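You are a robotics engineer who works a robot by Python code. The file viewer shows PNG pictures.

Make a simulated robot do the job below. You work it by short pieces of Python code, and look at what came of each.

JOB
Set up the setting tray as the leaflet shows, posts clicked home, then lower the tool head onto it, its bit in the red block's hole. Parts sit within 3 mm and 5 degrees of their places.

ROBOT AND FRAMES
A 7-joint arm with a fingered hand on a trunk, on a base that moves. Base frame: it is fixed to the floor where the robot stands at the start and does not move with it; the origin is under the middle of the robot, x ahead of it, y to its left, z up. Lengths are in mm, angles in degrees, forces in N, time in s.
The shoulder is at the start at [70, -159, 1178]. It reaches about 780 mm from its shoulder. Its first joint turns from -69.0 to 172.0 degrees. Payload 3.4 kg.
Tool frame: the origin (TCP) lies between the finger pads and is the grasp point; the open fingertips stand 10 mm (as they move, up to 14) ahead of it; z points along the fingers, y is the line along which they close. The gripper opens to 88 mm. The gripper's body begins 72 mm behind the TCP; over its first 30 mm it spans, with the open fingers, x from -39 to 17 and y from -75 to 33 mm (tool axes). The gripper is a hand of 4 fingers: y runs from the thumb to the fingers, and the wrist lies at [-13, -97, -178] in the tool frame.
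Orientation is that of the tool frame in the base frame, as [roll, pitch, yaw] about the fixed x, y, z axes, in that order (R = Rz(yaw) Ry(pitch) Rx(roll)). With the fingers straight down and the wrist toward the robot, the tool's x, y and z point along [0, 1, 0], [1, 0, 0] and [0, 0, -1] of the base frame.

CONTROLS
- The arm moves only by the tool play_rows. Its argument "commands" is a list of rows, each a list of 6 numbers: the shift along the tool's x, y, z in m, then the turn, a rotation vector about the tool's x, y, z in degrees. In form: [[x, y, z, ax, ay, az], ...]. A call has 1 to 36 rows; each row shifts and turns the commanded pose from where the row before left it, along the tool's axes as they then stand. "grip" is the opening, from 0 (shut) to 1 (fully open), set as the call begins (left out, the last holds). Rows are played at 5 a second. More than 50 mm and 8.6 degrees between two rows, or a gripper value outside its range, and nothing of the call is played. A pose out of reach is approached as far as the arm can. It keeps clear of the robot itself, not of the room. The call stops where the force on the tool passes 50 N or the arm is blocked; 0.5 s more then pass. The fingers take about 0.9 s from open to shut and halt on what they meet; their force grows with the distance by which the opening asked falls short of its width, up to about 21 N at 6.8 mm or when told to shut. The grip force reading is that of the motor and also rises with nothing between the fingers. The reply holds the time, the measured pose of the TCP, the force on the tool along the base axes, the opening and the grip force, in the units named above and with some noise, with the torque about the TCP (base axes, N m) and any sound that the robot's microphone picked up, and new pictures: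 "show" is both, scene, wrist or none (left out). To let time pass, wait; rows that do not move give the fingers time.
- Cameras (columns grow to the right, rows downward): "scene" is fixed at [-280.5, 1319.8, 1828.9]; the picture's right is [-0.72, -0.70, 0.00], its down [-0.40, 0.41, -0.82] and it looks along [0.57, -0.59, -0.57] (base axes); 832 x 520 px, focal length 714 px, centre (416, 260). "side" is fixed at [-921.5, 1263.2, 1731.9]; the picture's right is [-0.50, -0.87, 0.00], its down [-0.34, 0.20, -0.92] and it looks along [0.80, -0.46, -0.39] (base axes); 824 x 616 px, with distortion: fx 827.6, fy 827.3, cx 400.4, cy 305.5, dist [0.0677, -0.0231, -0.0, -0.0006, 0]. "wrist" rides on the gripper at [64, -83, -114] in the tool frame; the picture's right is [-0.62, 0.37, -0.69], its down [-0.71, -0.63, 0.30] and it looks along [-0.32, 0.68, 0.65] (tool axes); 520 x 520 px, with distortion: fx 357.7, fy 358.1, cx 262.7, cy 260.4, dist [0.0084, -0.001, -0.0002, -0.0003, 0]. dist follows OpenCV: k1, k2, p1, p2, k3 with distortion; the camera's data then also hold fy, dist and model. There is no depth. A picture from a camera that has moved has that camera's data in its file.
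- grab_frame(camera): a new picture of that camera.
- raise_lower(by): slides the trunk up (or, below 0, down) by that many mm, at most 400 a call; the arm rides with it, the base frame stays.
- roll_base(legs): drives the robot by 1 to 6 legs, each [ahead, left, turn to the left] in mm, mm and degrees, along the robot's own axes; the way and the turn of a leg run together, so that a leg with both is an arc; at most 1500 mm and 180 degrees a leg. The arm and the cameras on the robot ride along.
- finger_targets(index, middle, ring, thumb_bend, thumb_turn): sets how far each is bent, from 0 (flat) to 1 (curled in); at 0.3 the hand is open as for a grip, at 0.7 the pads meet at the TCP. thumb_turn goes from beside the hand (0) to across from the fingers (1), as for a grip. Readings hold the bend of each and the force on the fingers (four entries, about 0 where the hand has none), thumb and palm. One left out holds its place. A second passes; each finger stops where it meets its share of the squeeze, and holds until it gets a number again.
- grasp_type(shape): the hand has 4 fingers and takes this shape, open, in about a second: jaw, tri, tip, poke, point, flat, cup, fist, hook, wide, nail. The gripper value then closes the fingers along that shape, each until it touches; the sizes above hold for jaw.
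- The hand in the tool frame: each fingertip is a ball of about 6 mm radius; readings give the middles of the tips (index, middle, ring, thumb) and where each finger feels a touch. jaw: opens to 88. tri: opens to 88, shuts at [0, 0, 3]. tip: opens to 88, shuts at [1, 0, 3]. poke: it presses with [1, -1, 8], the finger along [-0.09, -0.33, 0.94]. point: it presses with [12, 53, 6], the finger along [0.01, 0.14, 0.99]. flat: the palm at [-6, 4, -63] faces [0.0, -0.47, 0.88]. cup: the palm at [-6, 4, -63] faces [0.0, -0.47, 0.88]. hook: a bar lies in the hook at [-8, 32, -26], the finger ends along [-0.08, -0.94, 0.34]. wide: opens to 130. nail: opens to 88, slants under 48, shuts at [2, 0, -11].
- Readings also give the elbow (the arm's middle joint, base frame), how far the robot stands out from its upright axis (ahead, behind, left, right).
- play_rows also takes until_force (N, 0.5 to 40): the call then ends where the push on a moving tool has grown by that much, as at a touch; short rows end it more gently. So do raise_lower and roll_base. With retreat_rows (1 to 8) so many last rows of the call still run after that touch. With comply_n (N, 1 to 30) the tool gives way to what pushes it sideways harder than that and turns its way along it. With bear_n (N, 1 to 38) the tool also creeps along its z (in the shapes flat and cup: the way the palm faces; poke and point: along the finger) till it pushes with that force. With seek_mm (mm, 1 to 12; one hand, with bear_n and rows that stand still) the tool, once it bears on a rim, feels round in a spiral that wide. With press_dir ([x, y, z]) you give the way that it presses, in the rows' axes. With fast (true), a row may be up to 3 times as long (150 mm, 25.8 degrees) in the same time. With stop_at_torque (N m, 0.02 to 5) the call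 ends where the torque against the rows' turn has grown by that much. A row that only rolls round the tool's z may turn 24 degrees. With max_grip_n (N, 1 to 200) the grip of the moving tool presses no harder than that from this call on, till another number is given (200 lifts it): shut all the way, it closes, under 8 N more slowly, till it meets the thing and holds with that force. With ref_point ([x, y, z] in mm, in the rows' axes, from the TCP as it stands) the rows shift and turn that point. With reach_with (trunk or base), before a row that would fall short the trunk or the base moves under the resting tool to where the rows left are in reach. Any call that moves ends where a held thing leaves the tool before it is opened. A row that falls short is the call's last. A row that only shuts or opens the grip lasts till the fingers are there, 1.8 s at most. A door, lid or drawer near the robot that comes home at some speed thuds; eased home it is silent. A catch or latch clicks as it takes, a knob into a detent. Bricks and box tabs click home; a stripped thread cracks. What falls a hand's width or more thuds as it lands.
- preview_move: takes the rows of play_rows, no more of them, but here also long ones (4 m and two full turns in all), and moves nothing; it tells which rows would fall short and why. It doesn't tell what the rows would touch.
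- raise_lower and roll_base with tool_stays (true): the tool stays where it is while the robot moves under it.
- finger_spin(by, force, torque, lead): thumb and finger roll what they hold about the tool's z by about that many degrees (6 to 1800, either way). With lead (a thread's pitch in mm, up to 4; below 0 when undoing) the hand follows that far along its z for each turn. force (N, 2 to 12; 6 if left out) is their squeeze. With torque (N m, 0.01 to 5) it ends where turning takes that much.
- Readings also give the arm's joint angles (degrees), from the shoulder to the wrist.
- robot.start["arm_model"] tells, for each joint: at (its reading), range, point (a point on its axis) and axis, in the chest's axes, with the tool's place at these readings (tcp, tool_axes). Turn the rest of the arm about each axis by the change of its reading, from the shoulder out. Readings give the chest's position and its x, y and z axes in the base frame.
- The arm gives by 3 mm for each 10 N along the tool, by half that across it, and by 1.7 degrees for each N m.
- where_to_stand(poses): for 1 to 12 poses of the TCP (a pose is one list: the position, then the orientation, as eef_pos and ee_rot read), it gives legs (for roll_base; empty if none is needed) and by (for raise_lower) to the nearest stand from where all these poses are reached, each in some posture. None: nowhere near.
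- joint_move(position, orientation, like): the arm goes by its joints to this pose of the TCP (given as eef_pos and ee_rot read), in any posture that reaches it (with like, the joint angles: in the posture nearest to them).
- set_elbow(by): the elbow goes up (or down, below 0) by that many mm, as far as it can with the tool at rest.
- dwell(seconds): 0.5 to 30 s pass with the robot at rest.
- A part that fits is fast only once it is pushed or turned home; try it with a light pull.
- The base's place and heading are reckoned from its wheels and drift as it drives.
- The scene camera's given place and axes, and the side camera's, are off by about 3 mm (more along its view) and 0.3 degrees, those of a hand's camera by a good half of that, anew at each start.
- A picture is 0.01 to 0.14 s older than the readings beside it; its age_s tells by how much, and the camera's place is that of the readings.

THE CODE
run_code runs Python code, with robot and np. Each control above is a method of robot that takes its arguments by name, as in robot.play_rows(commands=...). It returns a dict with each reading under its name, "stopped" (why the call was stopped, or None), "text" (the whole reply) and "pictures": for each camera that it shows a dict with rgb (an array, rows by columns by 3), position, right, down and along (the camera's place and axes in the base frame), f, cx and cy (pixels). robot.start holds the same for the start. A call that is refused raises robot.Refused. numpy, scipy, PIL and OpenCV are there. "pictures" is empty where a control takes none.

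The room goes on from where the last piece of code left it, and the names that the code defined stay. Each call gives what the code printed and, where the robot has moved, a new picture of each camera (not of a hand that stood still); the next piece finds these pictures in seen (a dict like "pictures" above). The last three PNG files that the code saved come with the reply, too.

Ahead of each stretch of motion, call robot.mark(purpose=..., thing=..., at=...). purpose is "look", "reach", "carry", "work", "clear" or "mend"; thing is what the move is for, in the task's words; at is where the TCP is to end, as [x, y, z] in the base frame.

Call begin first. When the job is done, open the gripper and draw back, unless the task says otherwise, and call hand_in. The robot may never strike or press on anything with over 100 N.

Request:
begin()

```text
The code runs in /workdir/runs/start0.
t: 0.0
eef_pos: [553.7, -385.3, 1150.7]
ee_rot: [-180.0, -0.1, 90.0]
contact_force: [0.1, 0.9, -1.4]
ft_torque: [0.01, 0.0, 0.03]
width: 87.7
grasp_force: 0.0
shape: jaw
bend: [0.3, 0.3, 0.3, 0.3, 0.97]
finger forces: [0.0, 0.1, 0.0, 0.0, 0.1, 0.1]
fingertips: [[5.8, 49.1, 2.4], [-9.5, 50.3, 3.3], [-23.0, 50.5, -0.5], [0.7, -49.8, 0.5]]
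joint angles: [158.6, 31.6, -10.0, 78.9, -11.4, -38.4, -23.4]
elbow: [181.4, -309.6, 1385.5]
trunk travel left (down, up): [-800.0, 40.0]
robot x, y, heading: [1.8, 0.8, 0.1]
stands out: [618.0, 225.0, 222.0, 446.0]
chest position: [1.1, -1.4, 1177.5]
chest axes: [[1.0, 0.0, -0.0005], [0.0, 1.0, 0.0015], [0.0005, -0.0015, 1.0]]
at 0 s; pictures: scene, wrist, side
```

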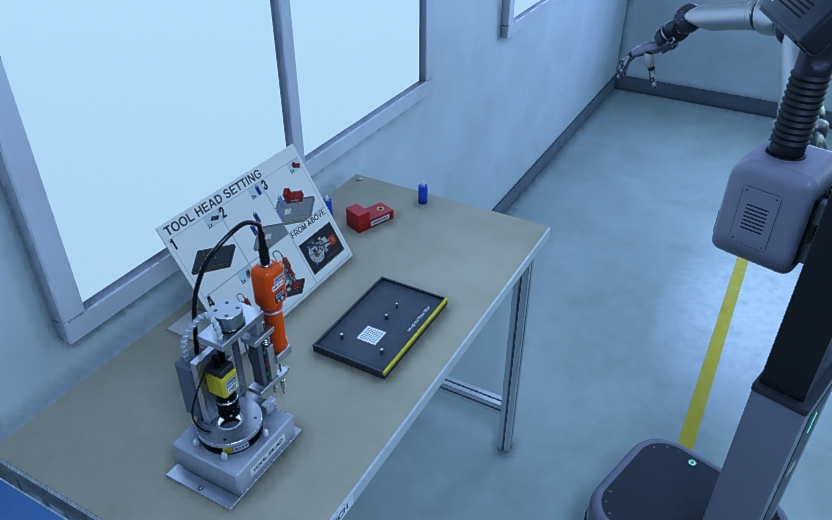

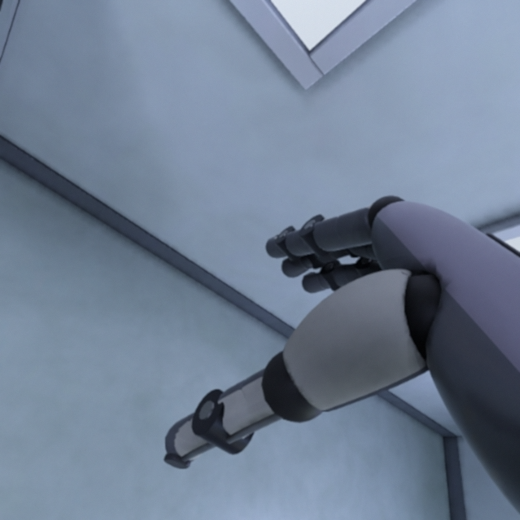

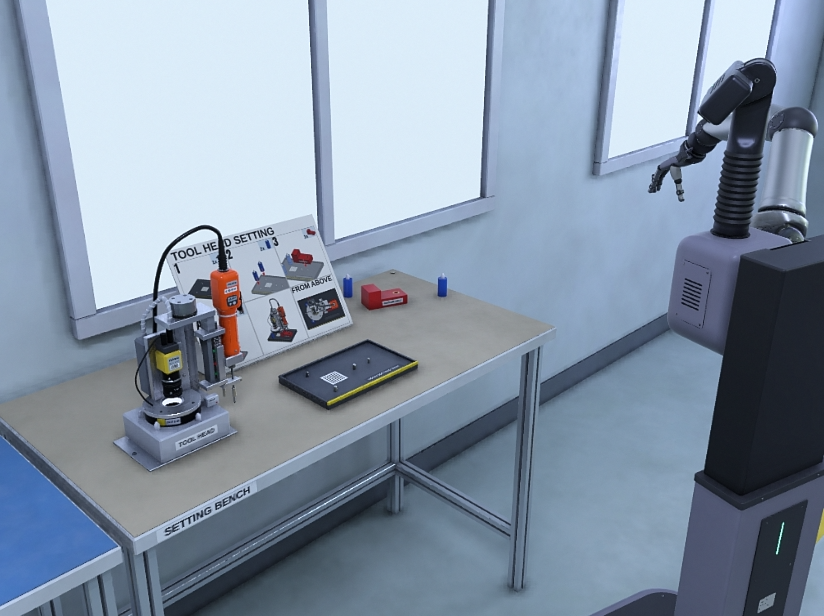

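```python
from PIL import Image
import cv2, json
print(robot.start.keys())
print(robot.start['arm_model'])
P=robot.start['pictures']
for k,v in P.items():
    print(k,{a:b for a,b in v.items() if a!='rgb'})
def crop(img,box,s,name):
    im=Image.fromarray(img).crop(box); im=im.resize((im.width*s,im.height*s),Image.LANCZOS); im.save(name)
crop(P['scene']['rgb'],(150,135,370,345),5,'a.png')
crop(P['side']['rgb'],(160,205,370,375),6,'b.png')
crop(P['scene']['rgb'],(300,165,470,390),5,'c.png')
```

```text
dict_keys(['stopped', 'text', 't', 'eef_pos', 'ee_rot', 'contact_force', 'ft_torque', 'width', 'grasp_force', 'shape', 'bend', 'finger forces', 'fingertips', 'joint angles', 'elbow', 'trunk travel left (down, up)', 'robot x, y, heading', 'stands out', 'chest position', 'chest axes', 'pictures', 'arm_model'])
{'at': [158.65, 31.62, -10.04, 78.87, -11.4, -38.43, -23.38], 'range': [[-66.0, 170.0], [-23.0, 147.0], [-147.0, 147.0], [2.0, 144.0], [-164.0, 164.0], [-115.0, 115.0], [-172.0, 172.0]], 'point': [[69.4, -90.3, 0.4], [69.4, -157.0, 0.6], [95.4, -200.9, 67.2], [181.3, -307.6, 210.0], [271.8, -344.5, 208.4], [456.1, -393.7, 152.5], [489.2, -393.8, 108.6]], 'axis': [[0.0, -1.0, 0.0015], [0.9315, -0.0006, -0.3636], [0.3096, -0.5231, 0.7941], [0.35, 0.8392, 0.4163], [0.9272, -0.2473, -0.2813], [-0.3168, -0.9184, -0.2371], [0.6022, -0.0016, -0.7983]], 'slides': [False, False, False, False, False, False, False], 'tcp': [553.1, -381.4, -25.3], 'tool_axes': [[0.0, 1.0, -0.002], [1.0, 0.0, 0.0005], [0.0005, -0.002, -1.0]]}
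scene {'position': array([-280.5, 1319.8, 1828.9]), 'right': array([-0.7187, -0.6953,  0.    ]), 'down': array([-0.3982,  0.4116, -0.8197]), 'along': array([ 0.57  , -0.5892, -0.5727]), 'f': 714.3, 'cx': 416.0, 'cy': 260.0, 'age_s': 0.102}
wrist {'position': array([ 471.4, -321.2, 1264.6]), 'right': array([ 0.3677, -0.6215,  0.6918]), 'down': array([-0.6306, -0.7134, -0.3058]), 'along': array([ 0.6835, -0.3238, -0.6541]), 'f': 357.7, 'cx': 262.7, 'cy': 260.4, 'fy': 358.1, 'dist': array([ 0.0084, -0.001 , -0.0002, -0.0003,  0.    ]), 'model': 'radial', 'age_s': 0.086}
side {'position': array([-921.5, 1263.2, 1731.9]), 'right': array([-0.4997, -0.8662,  0.    ]), 'down': array([-0.3399,  0.1961, -0.9198]), 'along': array([ 0.7968, -0.4596, -0.3924]), 'f': 827.6, 'cx': 400.4, 'cy': 305.5, 'fy': 827.3, 'dist': array([ 0.0677, -0.0231, -0.    , -0.0006,  0.    ]), 'model': 'radial', 'age_s': 0.103}
at 0 s; pictures: a.png, b.png, c.png
```

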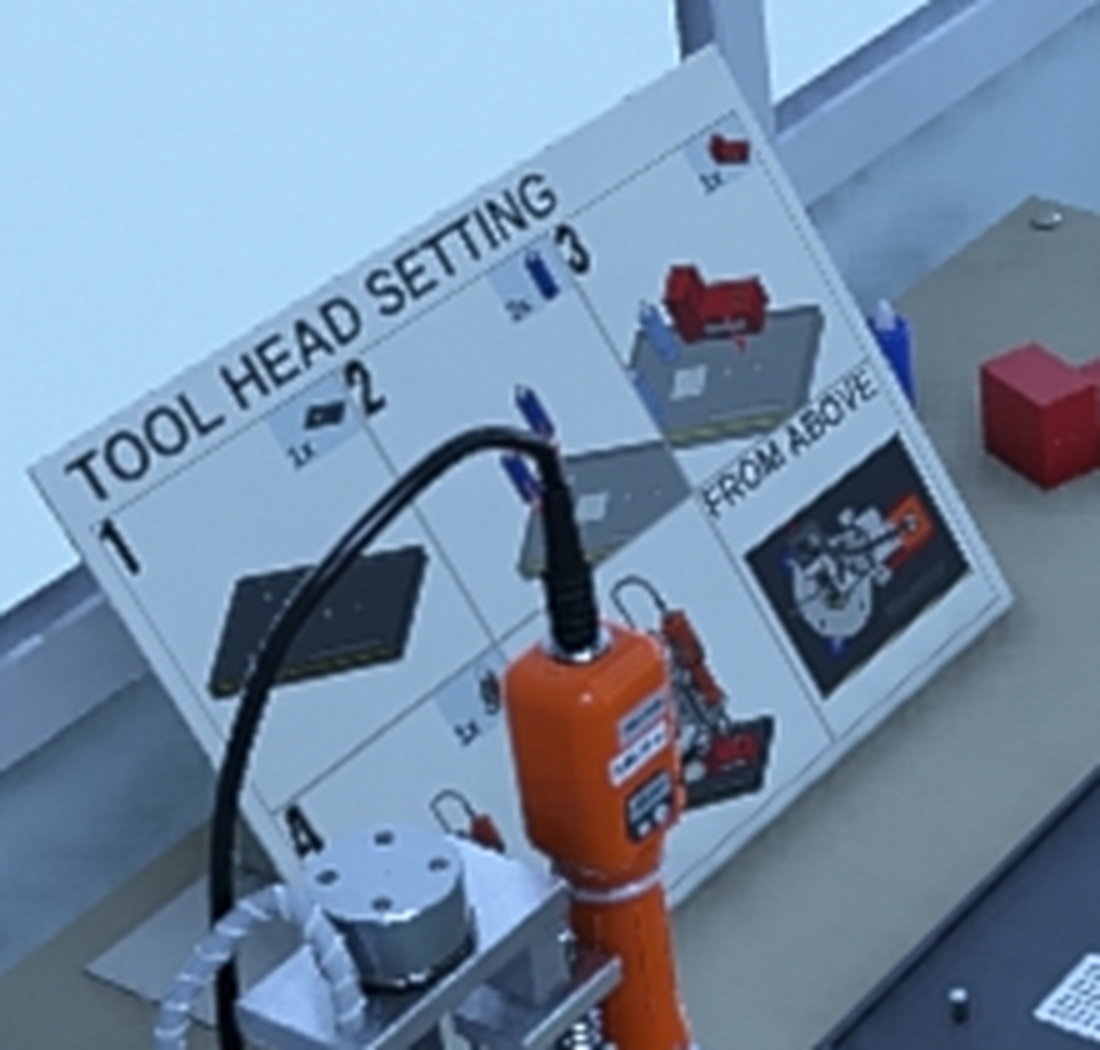

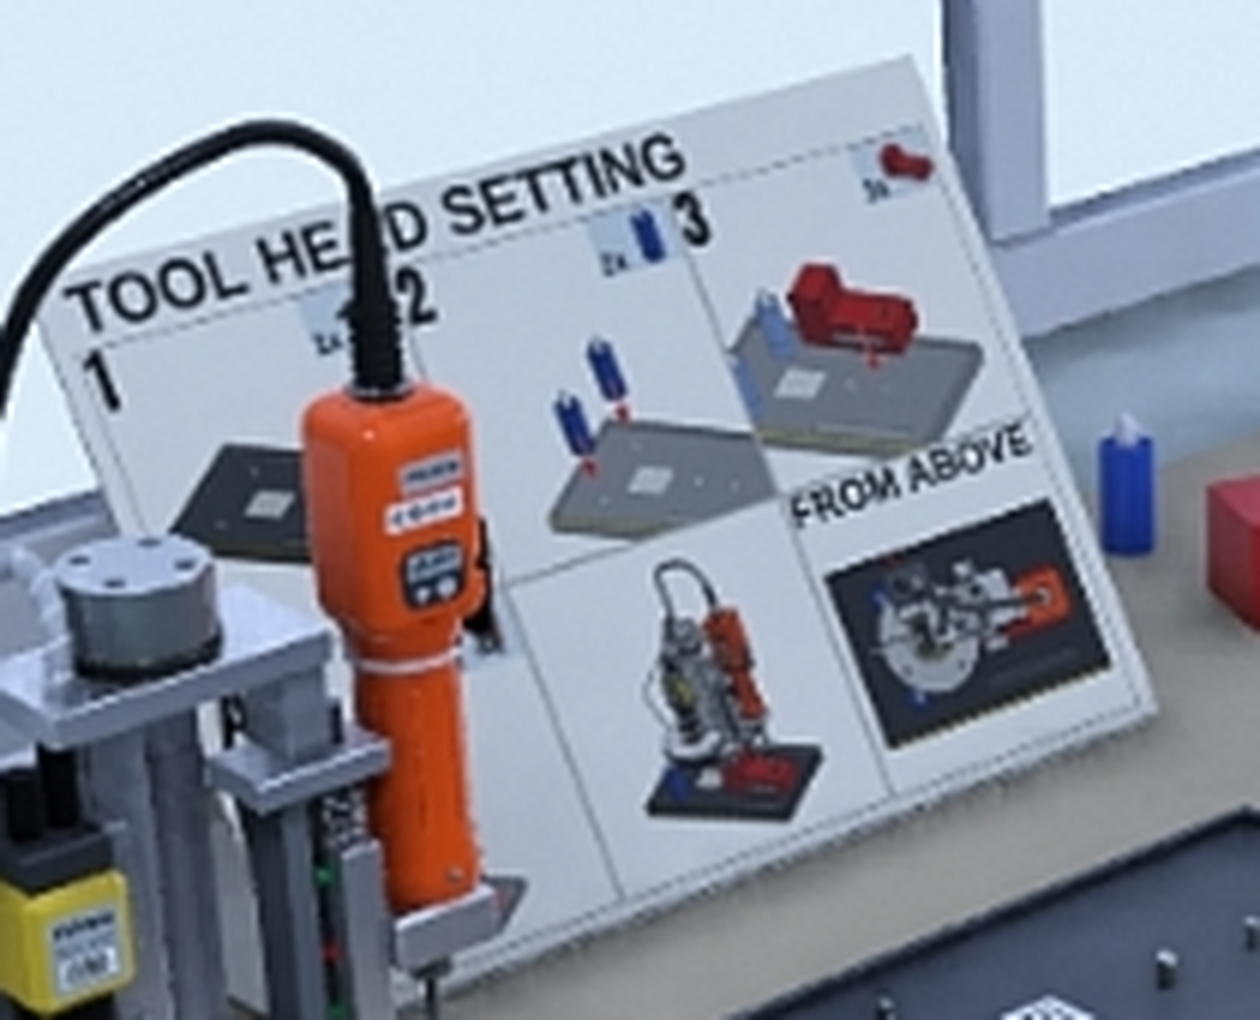

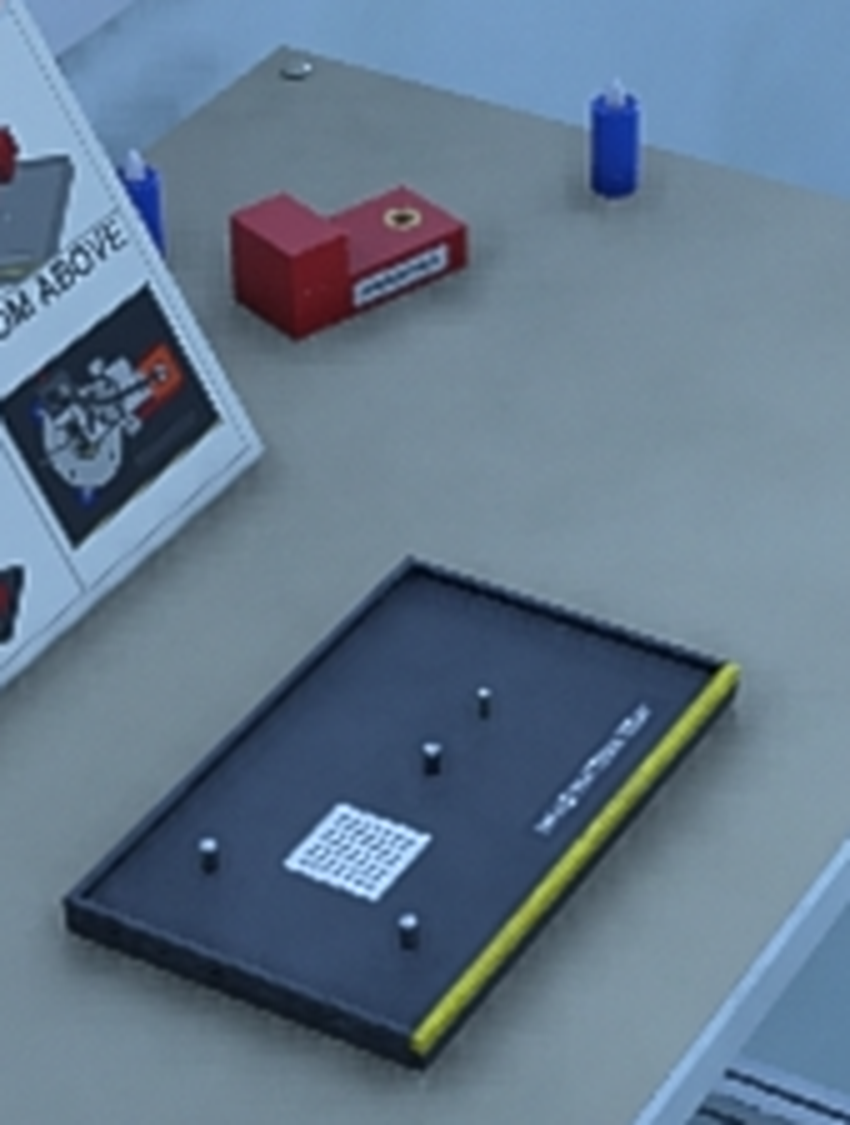

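```python
def avg(cam,n=12):
    fr=[robot.grab_frame(camera=cam)['pictures'][cam] for i in range(n)]
    c=dict(fr[-1]); c['rgb']=np.clip(np.mean([f['rgb'].astype(float) for f in fr],0)+.5,0,255).astype(np.uint8)
    return c
r=robot.grab_frame(camera='scene'); print(r['text'])
S0=avg('scene'); D0=avg('side')
def cropg(img,box,s,name,step=10,gain=1.0,gamma=1.0):
    from PIL import ImageDraw
    a=img[box[1]:box[3],box[0]:box[2]]
    a=np.clip(255*((a/255.*gain)**gamma),0,255).astype(np.uint8)
    im=Image.fromarray(a); im=im.resize((im.width*s,im.height*s),Image.BICUBIC)
    d=ImageDraw.Draw(im)
    if step:
        for x in range((box[0]//step+1)*step,box[2],step):
            X=(x-box[0]+.5)*s; d.line([X,0,X,8],fill=(255,255,0)); d.text((X+2,8),str(x),fill=(255,255,0))
        for y in range((box[1]//step+1)*step,box[3],step):
            Y=(y-box[1]+.5)*s; d.line([0,Y,8,Y],fill=(255,255,0)); d.text((10,Y-5),str(y),fill=(255,255,0))
    if name: im.save(name)
    return im
cropg(S0['rgb'],(155,210,315,515),4,'a.png',20)
cropg(D0['rgb'],(105,215,265,480),5,'b.png',20)
cropg(D0['rgb'],(270,260,460,420),6,'c.png',20)
```

```text
taken
at 0 s; pictures: a.png, b.png, c.png
```

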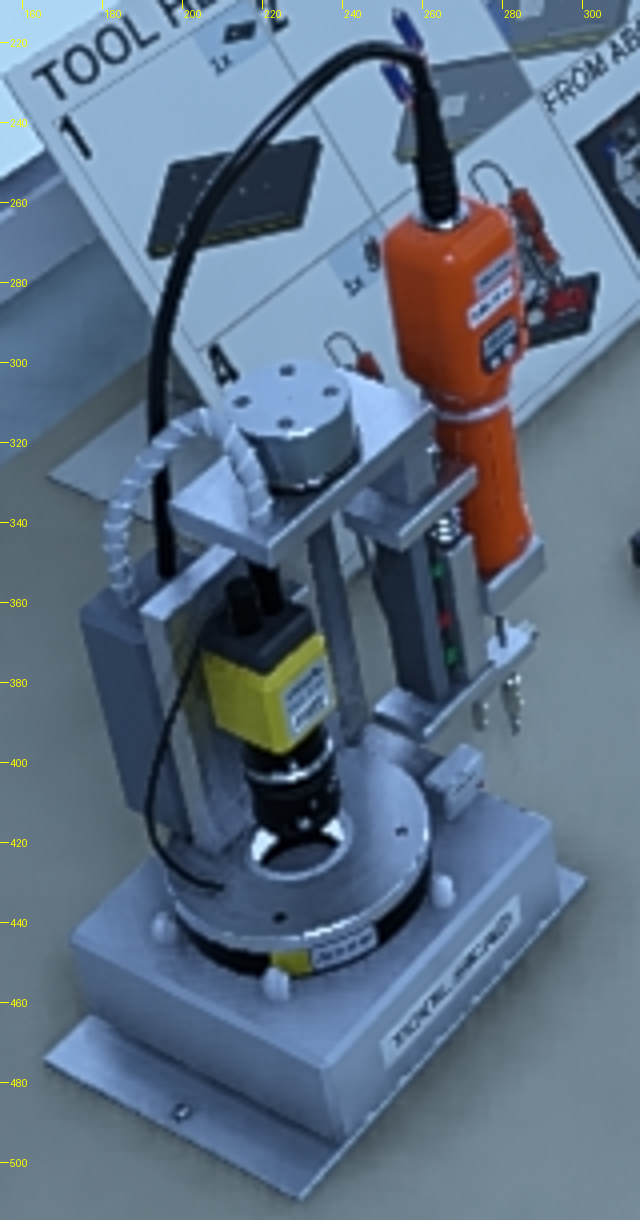

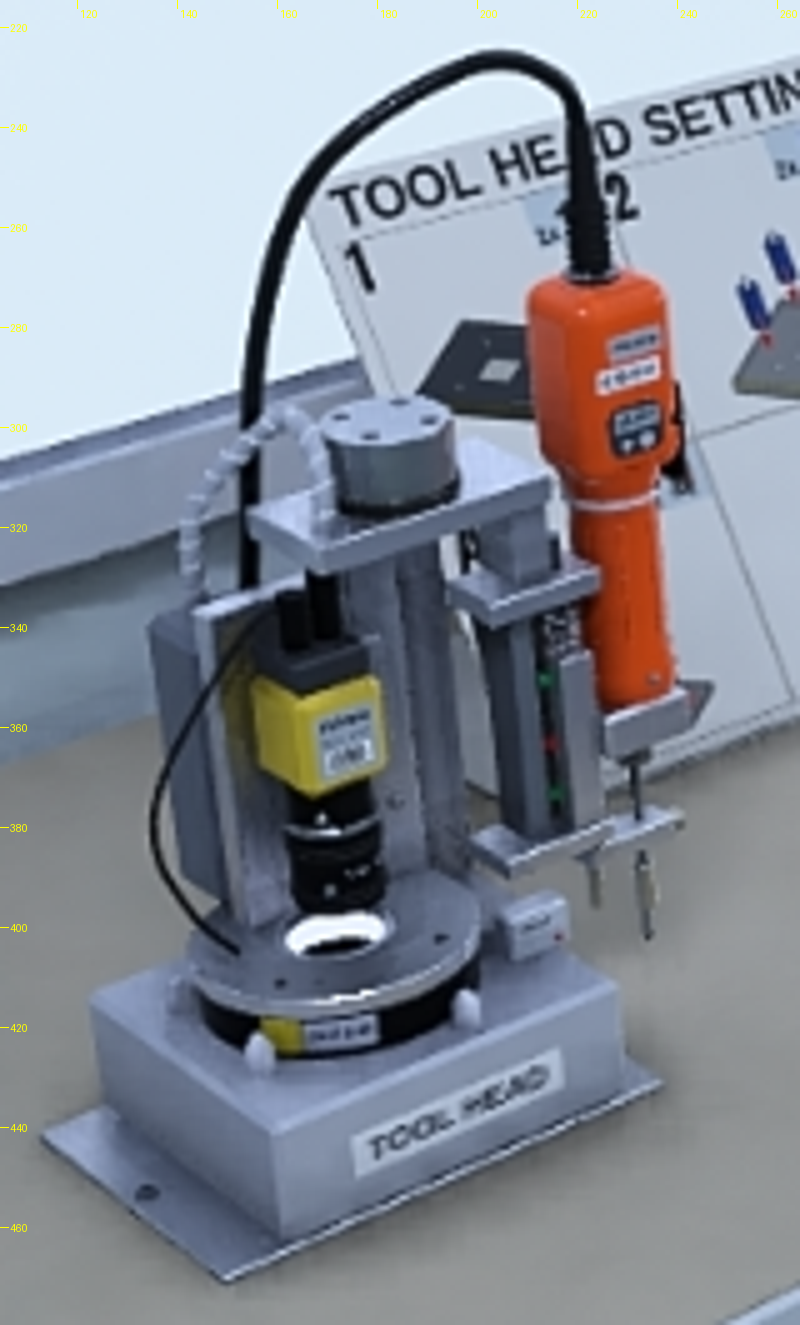

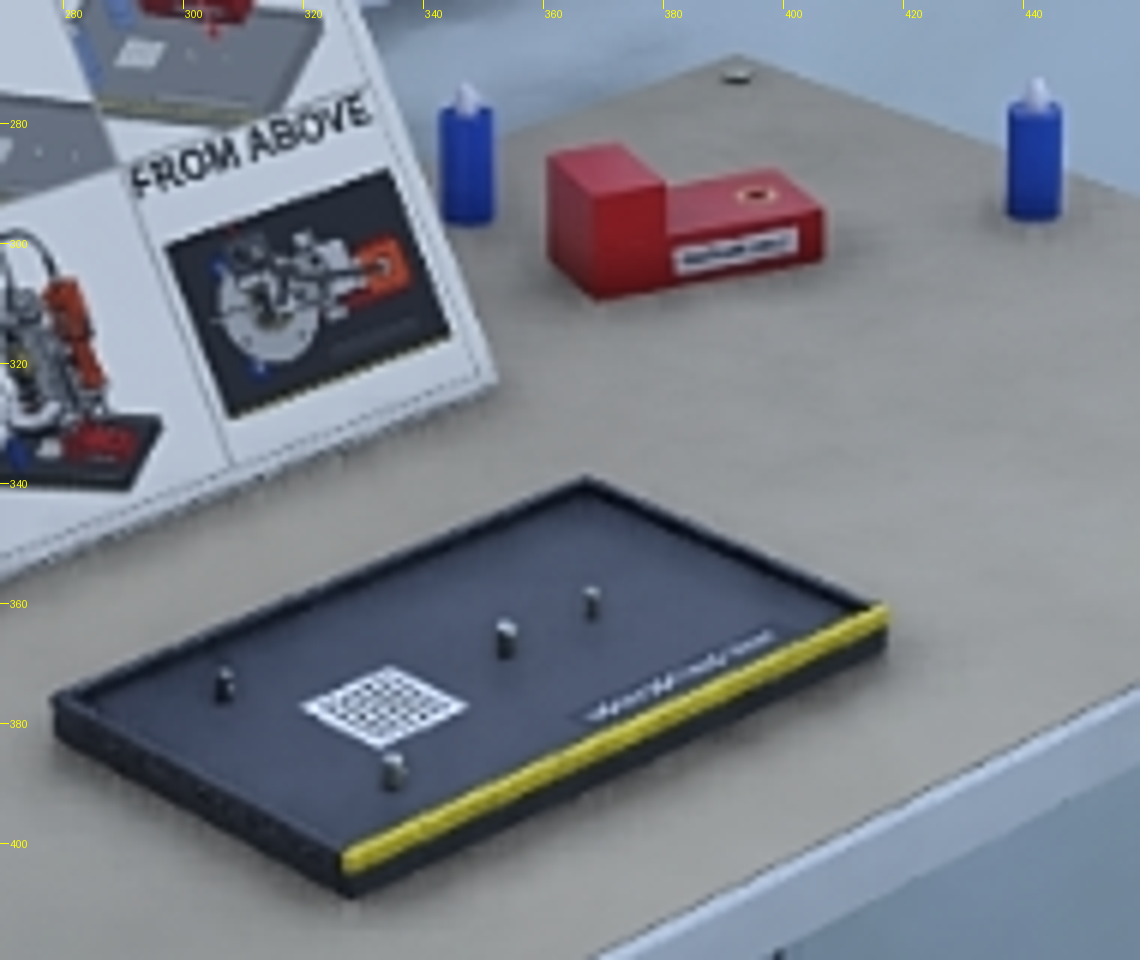

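```python
from scipy.spatial.transform import Rotation as Rot
from scipy.optimize import least_squares
np.set_printoptions(precision=2,suppress=True,linewidth=150)
def K(c): return np.array([[c['f'],0,c['cx']],[0,c.get('fy',c['f']),c['cy']],[0,0,1.]])
def Rc(c):
    M=np.array([c['right'],c['down'],c['along']],float); u,s,vt=np.linalg.svd(M); return u@vt
def dist(c): return np.array(c.get('dist',np.zeros(5)),float)
def ray(c,uv):
    p=cv2.undistortPoints(np.array([[uv]],float),K(c),dist(c))[0,0]
    d=Rc(c).T@np.array([p[0],p[1],1]); return np.array(c['position'],float),d/np.linalg.norm(d)
def proj(c,X):
    X=np.atleast_2d(np.array(X,float)); Y=(X-np.array(c['position']))@Rc(c).T
    p,_=cv2.projectPoints(Y,np.zeros(3),np.zeros(3),K(c),dist(c)); p=p[:,0]
    return p[0] if len(p)==1 else p
def tri(*obs):
    A=np.zeros((3,3));b=np.zeros(3)
    for c,uv in obs:
        o,d=ray(c,uv); M=np.eye(3)-np.outer(d,d); A+=M; b+=M@o
    X=np.linalg.solve(A,b)
    return X,np.array([proj(c,X)-uv for c,uv in obs]).ravel()
def onz(c,uv,z):
    o,d=ray(c,uv); return o+d*(z-o[2])/d[2]
cropg(S0['rgb'],(305,270,455,385),8,'a.png',10,gamma=.8)
cropg(S0['rgb'],(315,170,440,240),10,'b.png',10)
cropg(D0['rgb'],(335,265,455,315),10,'c.png',10)
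```

```text
at 0 s; pictures: a.png, b.png, c.png
```

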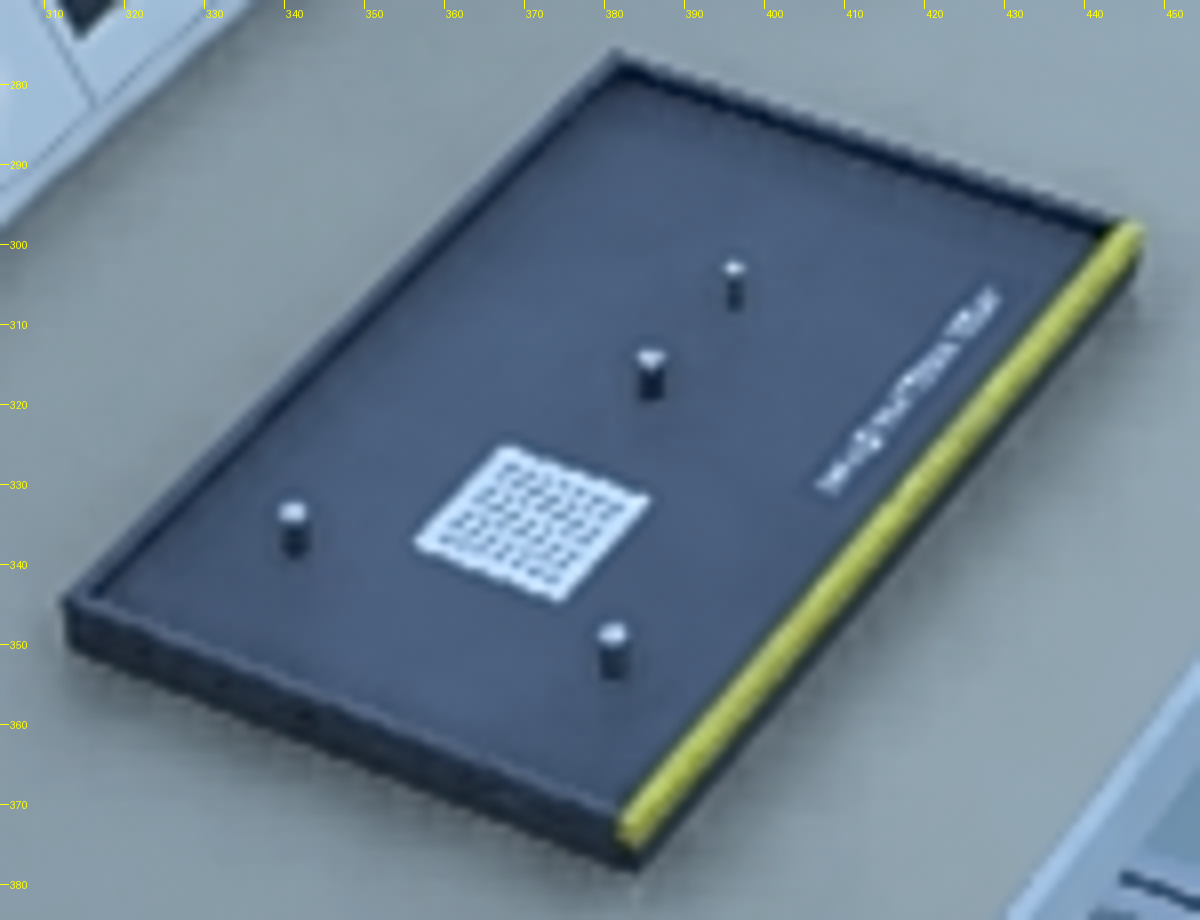

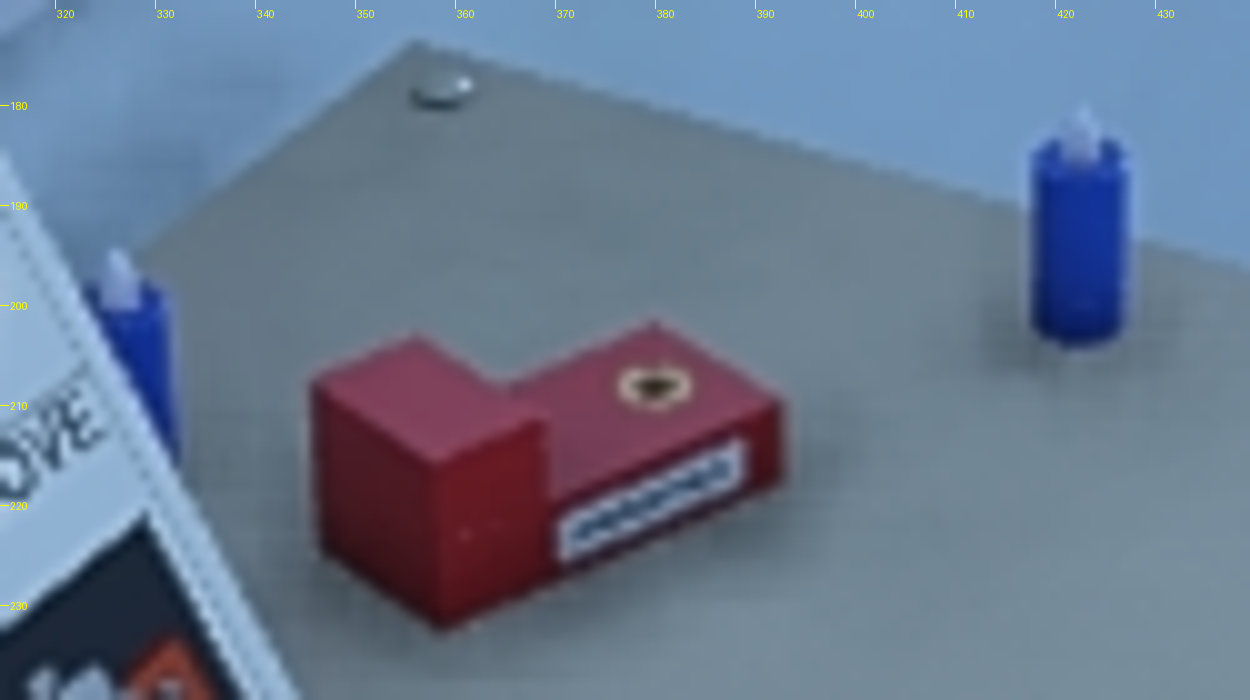

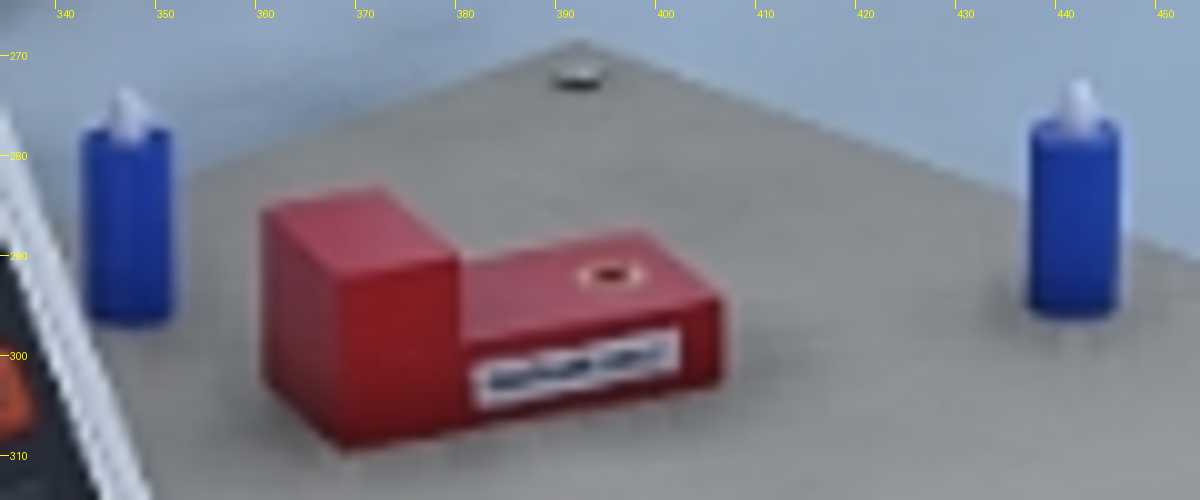

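```python
def px(box,s,X,Y): return np.array([box[0]+X/s-.5,box[1]+Y/s-.5])
sa=lambda X,Y:px((305,270),8,X,Y); sb=lambda X,Y:px((315,170),10,X,Y); sh=lambda X,Y:px((155,210),4,X,Y)
dc=lambda X,Y:px((270,260),6,X,Y); db=lambda X,Y:px((335,265),10,X,Y); dh=lambda X,Y:px((105,215),5,X,Y)
F={
'pegFar':(sa(293,512),dc(225,673)),
'pegNear':(sa(613,634),dc(394,759)),
'pegB1':(sa(651,357),dc(506,625)),
'pegB2':(sa(734,267),dc(592,591)),
'cal1':(sa(503,443),dc(390,665)),'cal2':(sa(655,498),dc(469,706)),'cal3':(sa(561,604),dc(380,749)),'cal4':(sa(412,543),dc(301,706)),
'trayFL':(sa(60,600),dc(50,699)),'trayFR':(sa(615,48),dc(586,474)),'trayNLb':(sa(637,873),dc(350,899)),'trayNR':(sa(1143,224),dc(890,609)),
'post1tip':(sb(1083,105),db(1080,78)),'post2tip':(sb(117,246),db(126,87)),
'post1top':(sb(1080,156),db(1076,130)),'post2top':(sb(122,298),db(127,137)),
'hole':(sb(654,386),db(611,274)),
'bT1':(sb(309,384),db(260,208)),'bT2':(sb(417,333),db(379,186)),'bT3':(sb(546,418),db(461,255)),'bT4':(sb(436,464),db(340,276)),
'bB4':(sb(441,635),db(345,455)),'bB1':(sb(320,551),db(264,385)),'bL2':(sb(654,319),db(640,228)),'bL3':(sb(787,400),db(726,297)),'bB3':(sb(786,486),db(725,386)),
'tabFR':(sb(415,38),db(579,38)),'tabNR':((550,228),(557,329)),
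'fl1':(sh(288,371),dh(400,402)),'fl2':(sh(331,392),dh(429,419)),'fl3':(sh(286,423),dh(371,435)),'fl4':(sh(241,401),dh(342,417)),
'bit':(sh(517,733),dh(648,940)),'pin':(sh(482,728),dh(598,908)),
'plateNL':(sh(270,548),dh(317,548)),'plateFL':(sh(170,502),dh(246,511)),'plateNR':(sh(434,408),dh(551,478)),
'standNL':(sh(329,1063),dh(275,1132)),'standFL':(sh(69,938),dh(89,998)),'standNR':(sh(550,820),dh(617,984)),
'baseNL':(sh(301,1198),dh(226,1280)),'baseFL':(sh(44,1061),dh(41,1138)),'baseNR':(sh(588,879),dh(663,1082)),
'rh1':(sh(280,917),dh(281,984)),'rh2':(sh(402,831),dh(441,938)),
'drvtop':(sh(441,220),dh(592,277)),'cabletop':(sh(380,47),dh(497,58)),
'loc1':(sh(276,970),dh(259,1034)),'loc2':(sh(442,876),dh(467,990)),
'leafTR':((293,144),(311.5,214)),'leafBR':((352.5,255),(352.5,323.5)),'leafTL':((155.5,228),(165.5,256)),
}
X0={}
for k,(a,b) in F.items():
    X,e=tri((S0,np.array(a,float)),(D0,np.array(b,float))); X0[k]=X; print(k,X,e)
```

```text
pegFar [600.84 626.73 871.94] [ 0.67 -0.91 -0.76  0.71]
pegNear [508.05 602.34 872.85] [ 0.72 -1.   -0.82  0.79]
pegB1 [577.56 522.03 874.98] [ 0.7  -1.01 -0.8   0.83]
pegB2 [591.32 477.97 872.31] [ 0.62 -0.92 -0.71  0.76]
cal1 [589.41 564.85 864.15] [ 0.65 -0.91 -0.74  0.73]
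cal2 [543.76 554.15 865.4 ] [ 0.5  -0.71 -0.57  0.57]
cal3 [534.03 595.92 862.77] [ 0.77 -1.06 -0.88  0.84]
cal4 [577.96 606.97 863.22] [ 0.73 -0.99 -0.82  0.78]
trayFL [619.71 688.1  869.17] [ 0.57 -0.74 -0.64  0.56]
trayFR [689.22 428.89 869.94] [ 0.6  -0.9  -0.68  0.75]
trayNLb [457.66 643.73 853.49] [ 0.53 -0.73 -0.61  0.57]
trayNR [528.83 382.38 867.56] [ 0.65 -1.   -0.75  0.85]
post1tip [879.4   92.13 913.66] [ 0.67 -1.19 -0.78  1.06]
post2tip [1001.62  325.29  916.21] [ 0.49 -0.78 -0.55  0.66]
post1top [879.7   92.88 898.3 ] [ 0.67 -1.16 -0.77  1.04]
post2top [999.62 326.5  902.23] [ 0.52 -0.82 -0.59  0.69]
hole [904.97 227.39 873.67] [ 0.71 -1.17 -0.82  1.01]
bT1 [932.97 320.38 902.22] [ 0.7  -1.11 -0.8   0.94]
bT2 [933.17 283.65 901.43] [ 0.64 -1.04 -0.73  0.89]
bT3 [880.18 287.51 900.22] [ 0.73 -1.18 -0.83  1.01]
bT4 [883.06 322.39 900.48] [ 0.7  -1.1  -0.79  0.94]
bB4 [888.45 319.07 845.9 ] [ 0.72 -1.11 -0.82  0.94]
bB1 [936.28 318.12 849.15] [ 0.56 -0.87 -0.64  0.74]
bL2 [929.54 204.06 874.09] [ 0.69 -1.13 -0.79  0.99]
bL3 [874.66 208.54 873.84] [ 0.69 -1.14 -0.8   1.  ]
bB3 [876.26 207.93 846.74] [ 0.72 -1.16 -0.83  1.02]
tabFR [1130.23  110.16  847.7 ] [ 0.61 -1.03 -0.71  0.91]
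tabNR [564.15 -58.92 831.91] [ 0.67 -1.16 -0.79  1.09]
fl1 [ 551.22  889.22 1128.78] [ 0.67 -0.8  -0.68  0.54]
fl2 [ 526.89  885.47 1129.69] [ 0.71 -0.86 -0.73  0.58]
fl3 [ 523.91  908.23 1129.1 ] [ 0.71 -0.83 -0.72  0.55]
fl4 [ 549.44  911.98 1127.9 ] [ 0.74 -0.86 -0.75  0.57]
bit [548.46 812.7  874.02] [ 0.46 -0.56 -0.51  0.4 ]
pin [540.75 834.71 898.93] [ 0.55 -0.66 -0.6   0.46]
plateNL [ 497.29  938.51 1100.47] [ 0.54 -0.62 -0.55  0.4 ]
plateFL [ 550.16  950.04 1098.08] [ 0.24 -0.26 -0.24  0.17]
plateNR [ 527.11  841.41 1095.84] [ 0.67 -0.83 -0.69  0.58]
standNL [429.44 992.45 905.64] [-0.  0.  0. -0.]
standFL [ 559.24 1029.74  906.32] [ 0.55 -0.55 -0.57  0.33]
standNR [470.71 850.36 903.74] [ 0.48 -0.58 -0.53  0.4 ]
baseNL [ 421.89 1018.62  854.47] [ 0.48 -0.52 -0.52  0.32]
baseFL [ 556.44 1054.76  853.06] [ 0.49 -0.48 -0.51  0.29]
baseNR [470.24 835.62 854.96] [ 0.46 -0.56 -0.52  0.39]
rh1 [481.78 974.08 935.06] [ 0.52 -0.57 -0.56  0.36]
rh2 [484.15 912.86 935.67] [ 0.58 -0.66 -0.62  0.44]
drvtop [ 546.62  812.84 1166.11] [ 0.92 -1.22 -0.94  0.86]
cabletop [ 524.26  844.46 1268.03] [-0.55  0.79  0.55 -0.55]
loc1 [469.01 986.61 924.05] [ 0.42 -0.46 -0.45  0.29]
loc2 [462.22 910.57 923.36] [ 0.5  -0.58 -0.54  0.38]
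leafTR [ 953.68  444.99 1115.58] [ 0.65 -1.1  -0.7   0.9 ]
leafBR [814.95 405.35 855.03] [ 0.62 -0.93 -0.71  0.77]
leafTL [ 880.22  836.4  1096.86] [-0.04  0.05  0.04 -0.03]
at 0 s; pictures: none, as the robot has not moved
```

```python
cropg(S0['rgb'],(420,130,832,520),3,'a.png',20,gamma=.8)
cropg(D0['rgb'],(360,200,824,616),3,'b.png',20,gamma=.8)
cropg(D0['rgb'],(0,380,420,616),3,'c.png',20,gamma=.8)
poses=[[879,92,885,180,0,90],[1000,326,885,180,0,105],[905,264,870,180,0,90],[601,627,895,180,0,115],[508,602,895,180,0,115],[585,500,885,180,0,105]]
print(robot.where_to_stand(poses=poses)['text'])
print(robot.where_to_stand(poses=poses+[[538,899,1115,180,0,125],[538,899,1180,180,0,125],[585,550,1125,180,0,125]])['text'])
```

```text
legs: [[300.0, 225.0, 0.0], [0.0, 0.0, 60.0]]
by: 0.0
legs: None
by: None
at 0 s; pictures: scene, wrist, side, a.png, b.png, c.png
```

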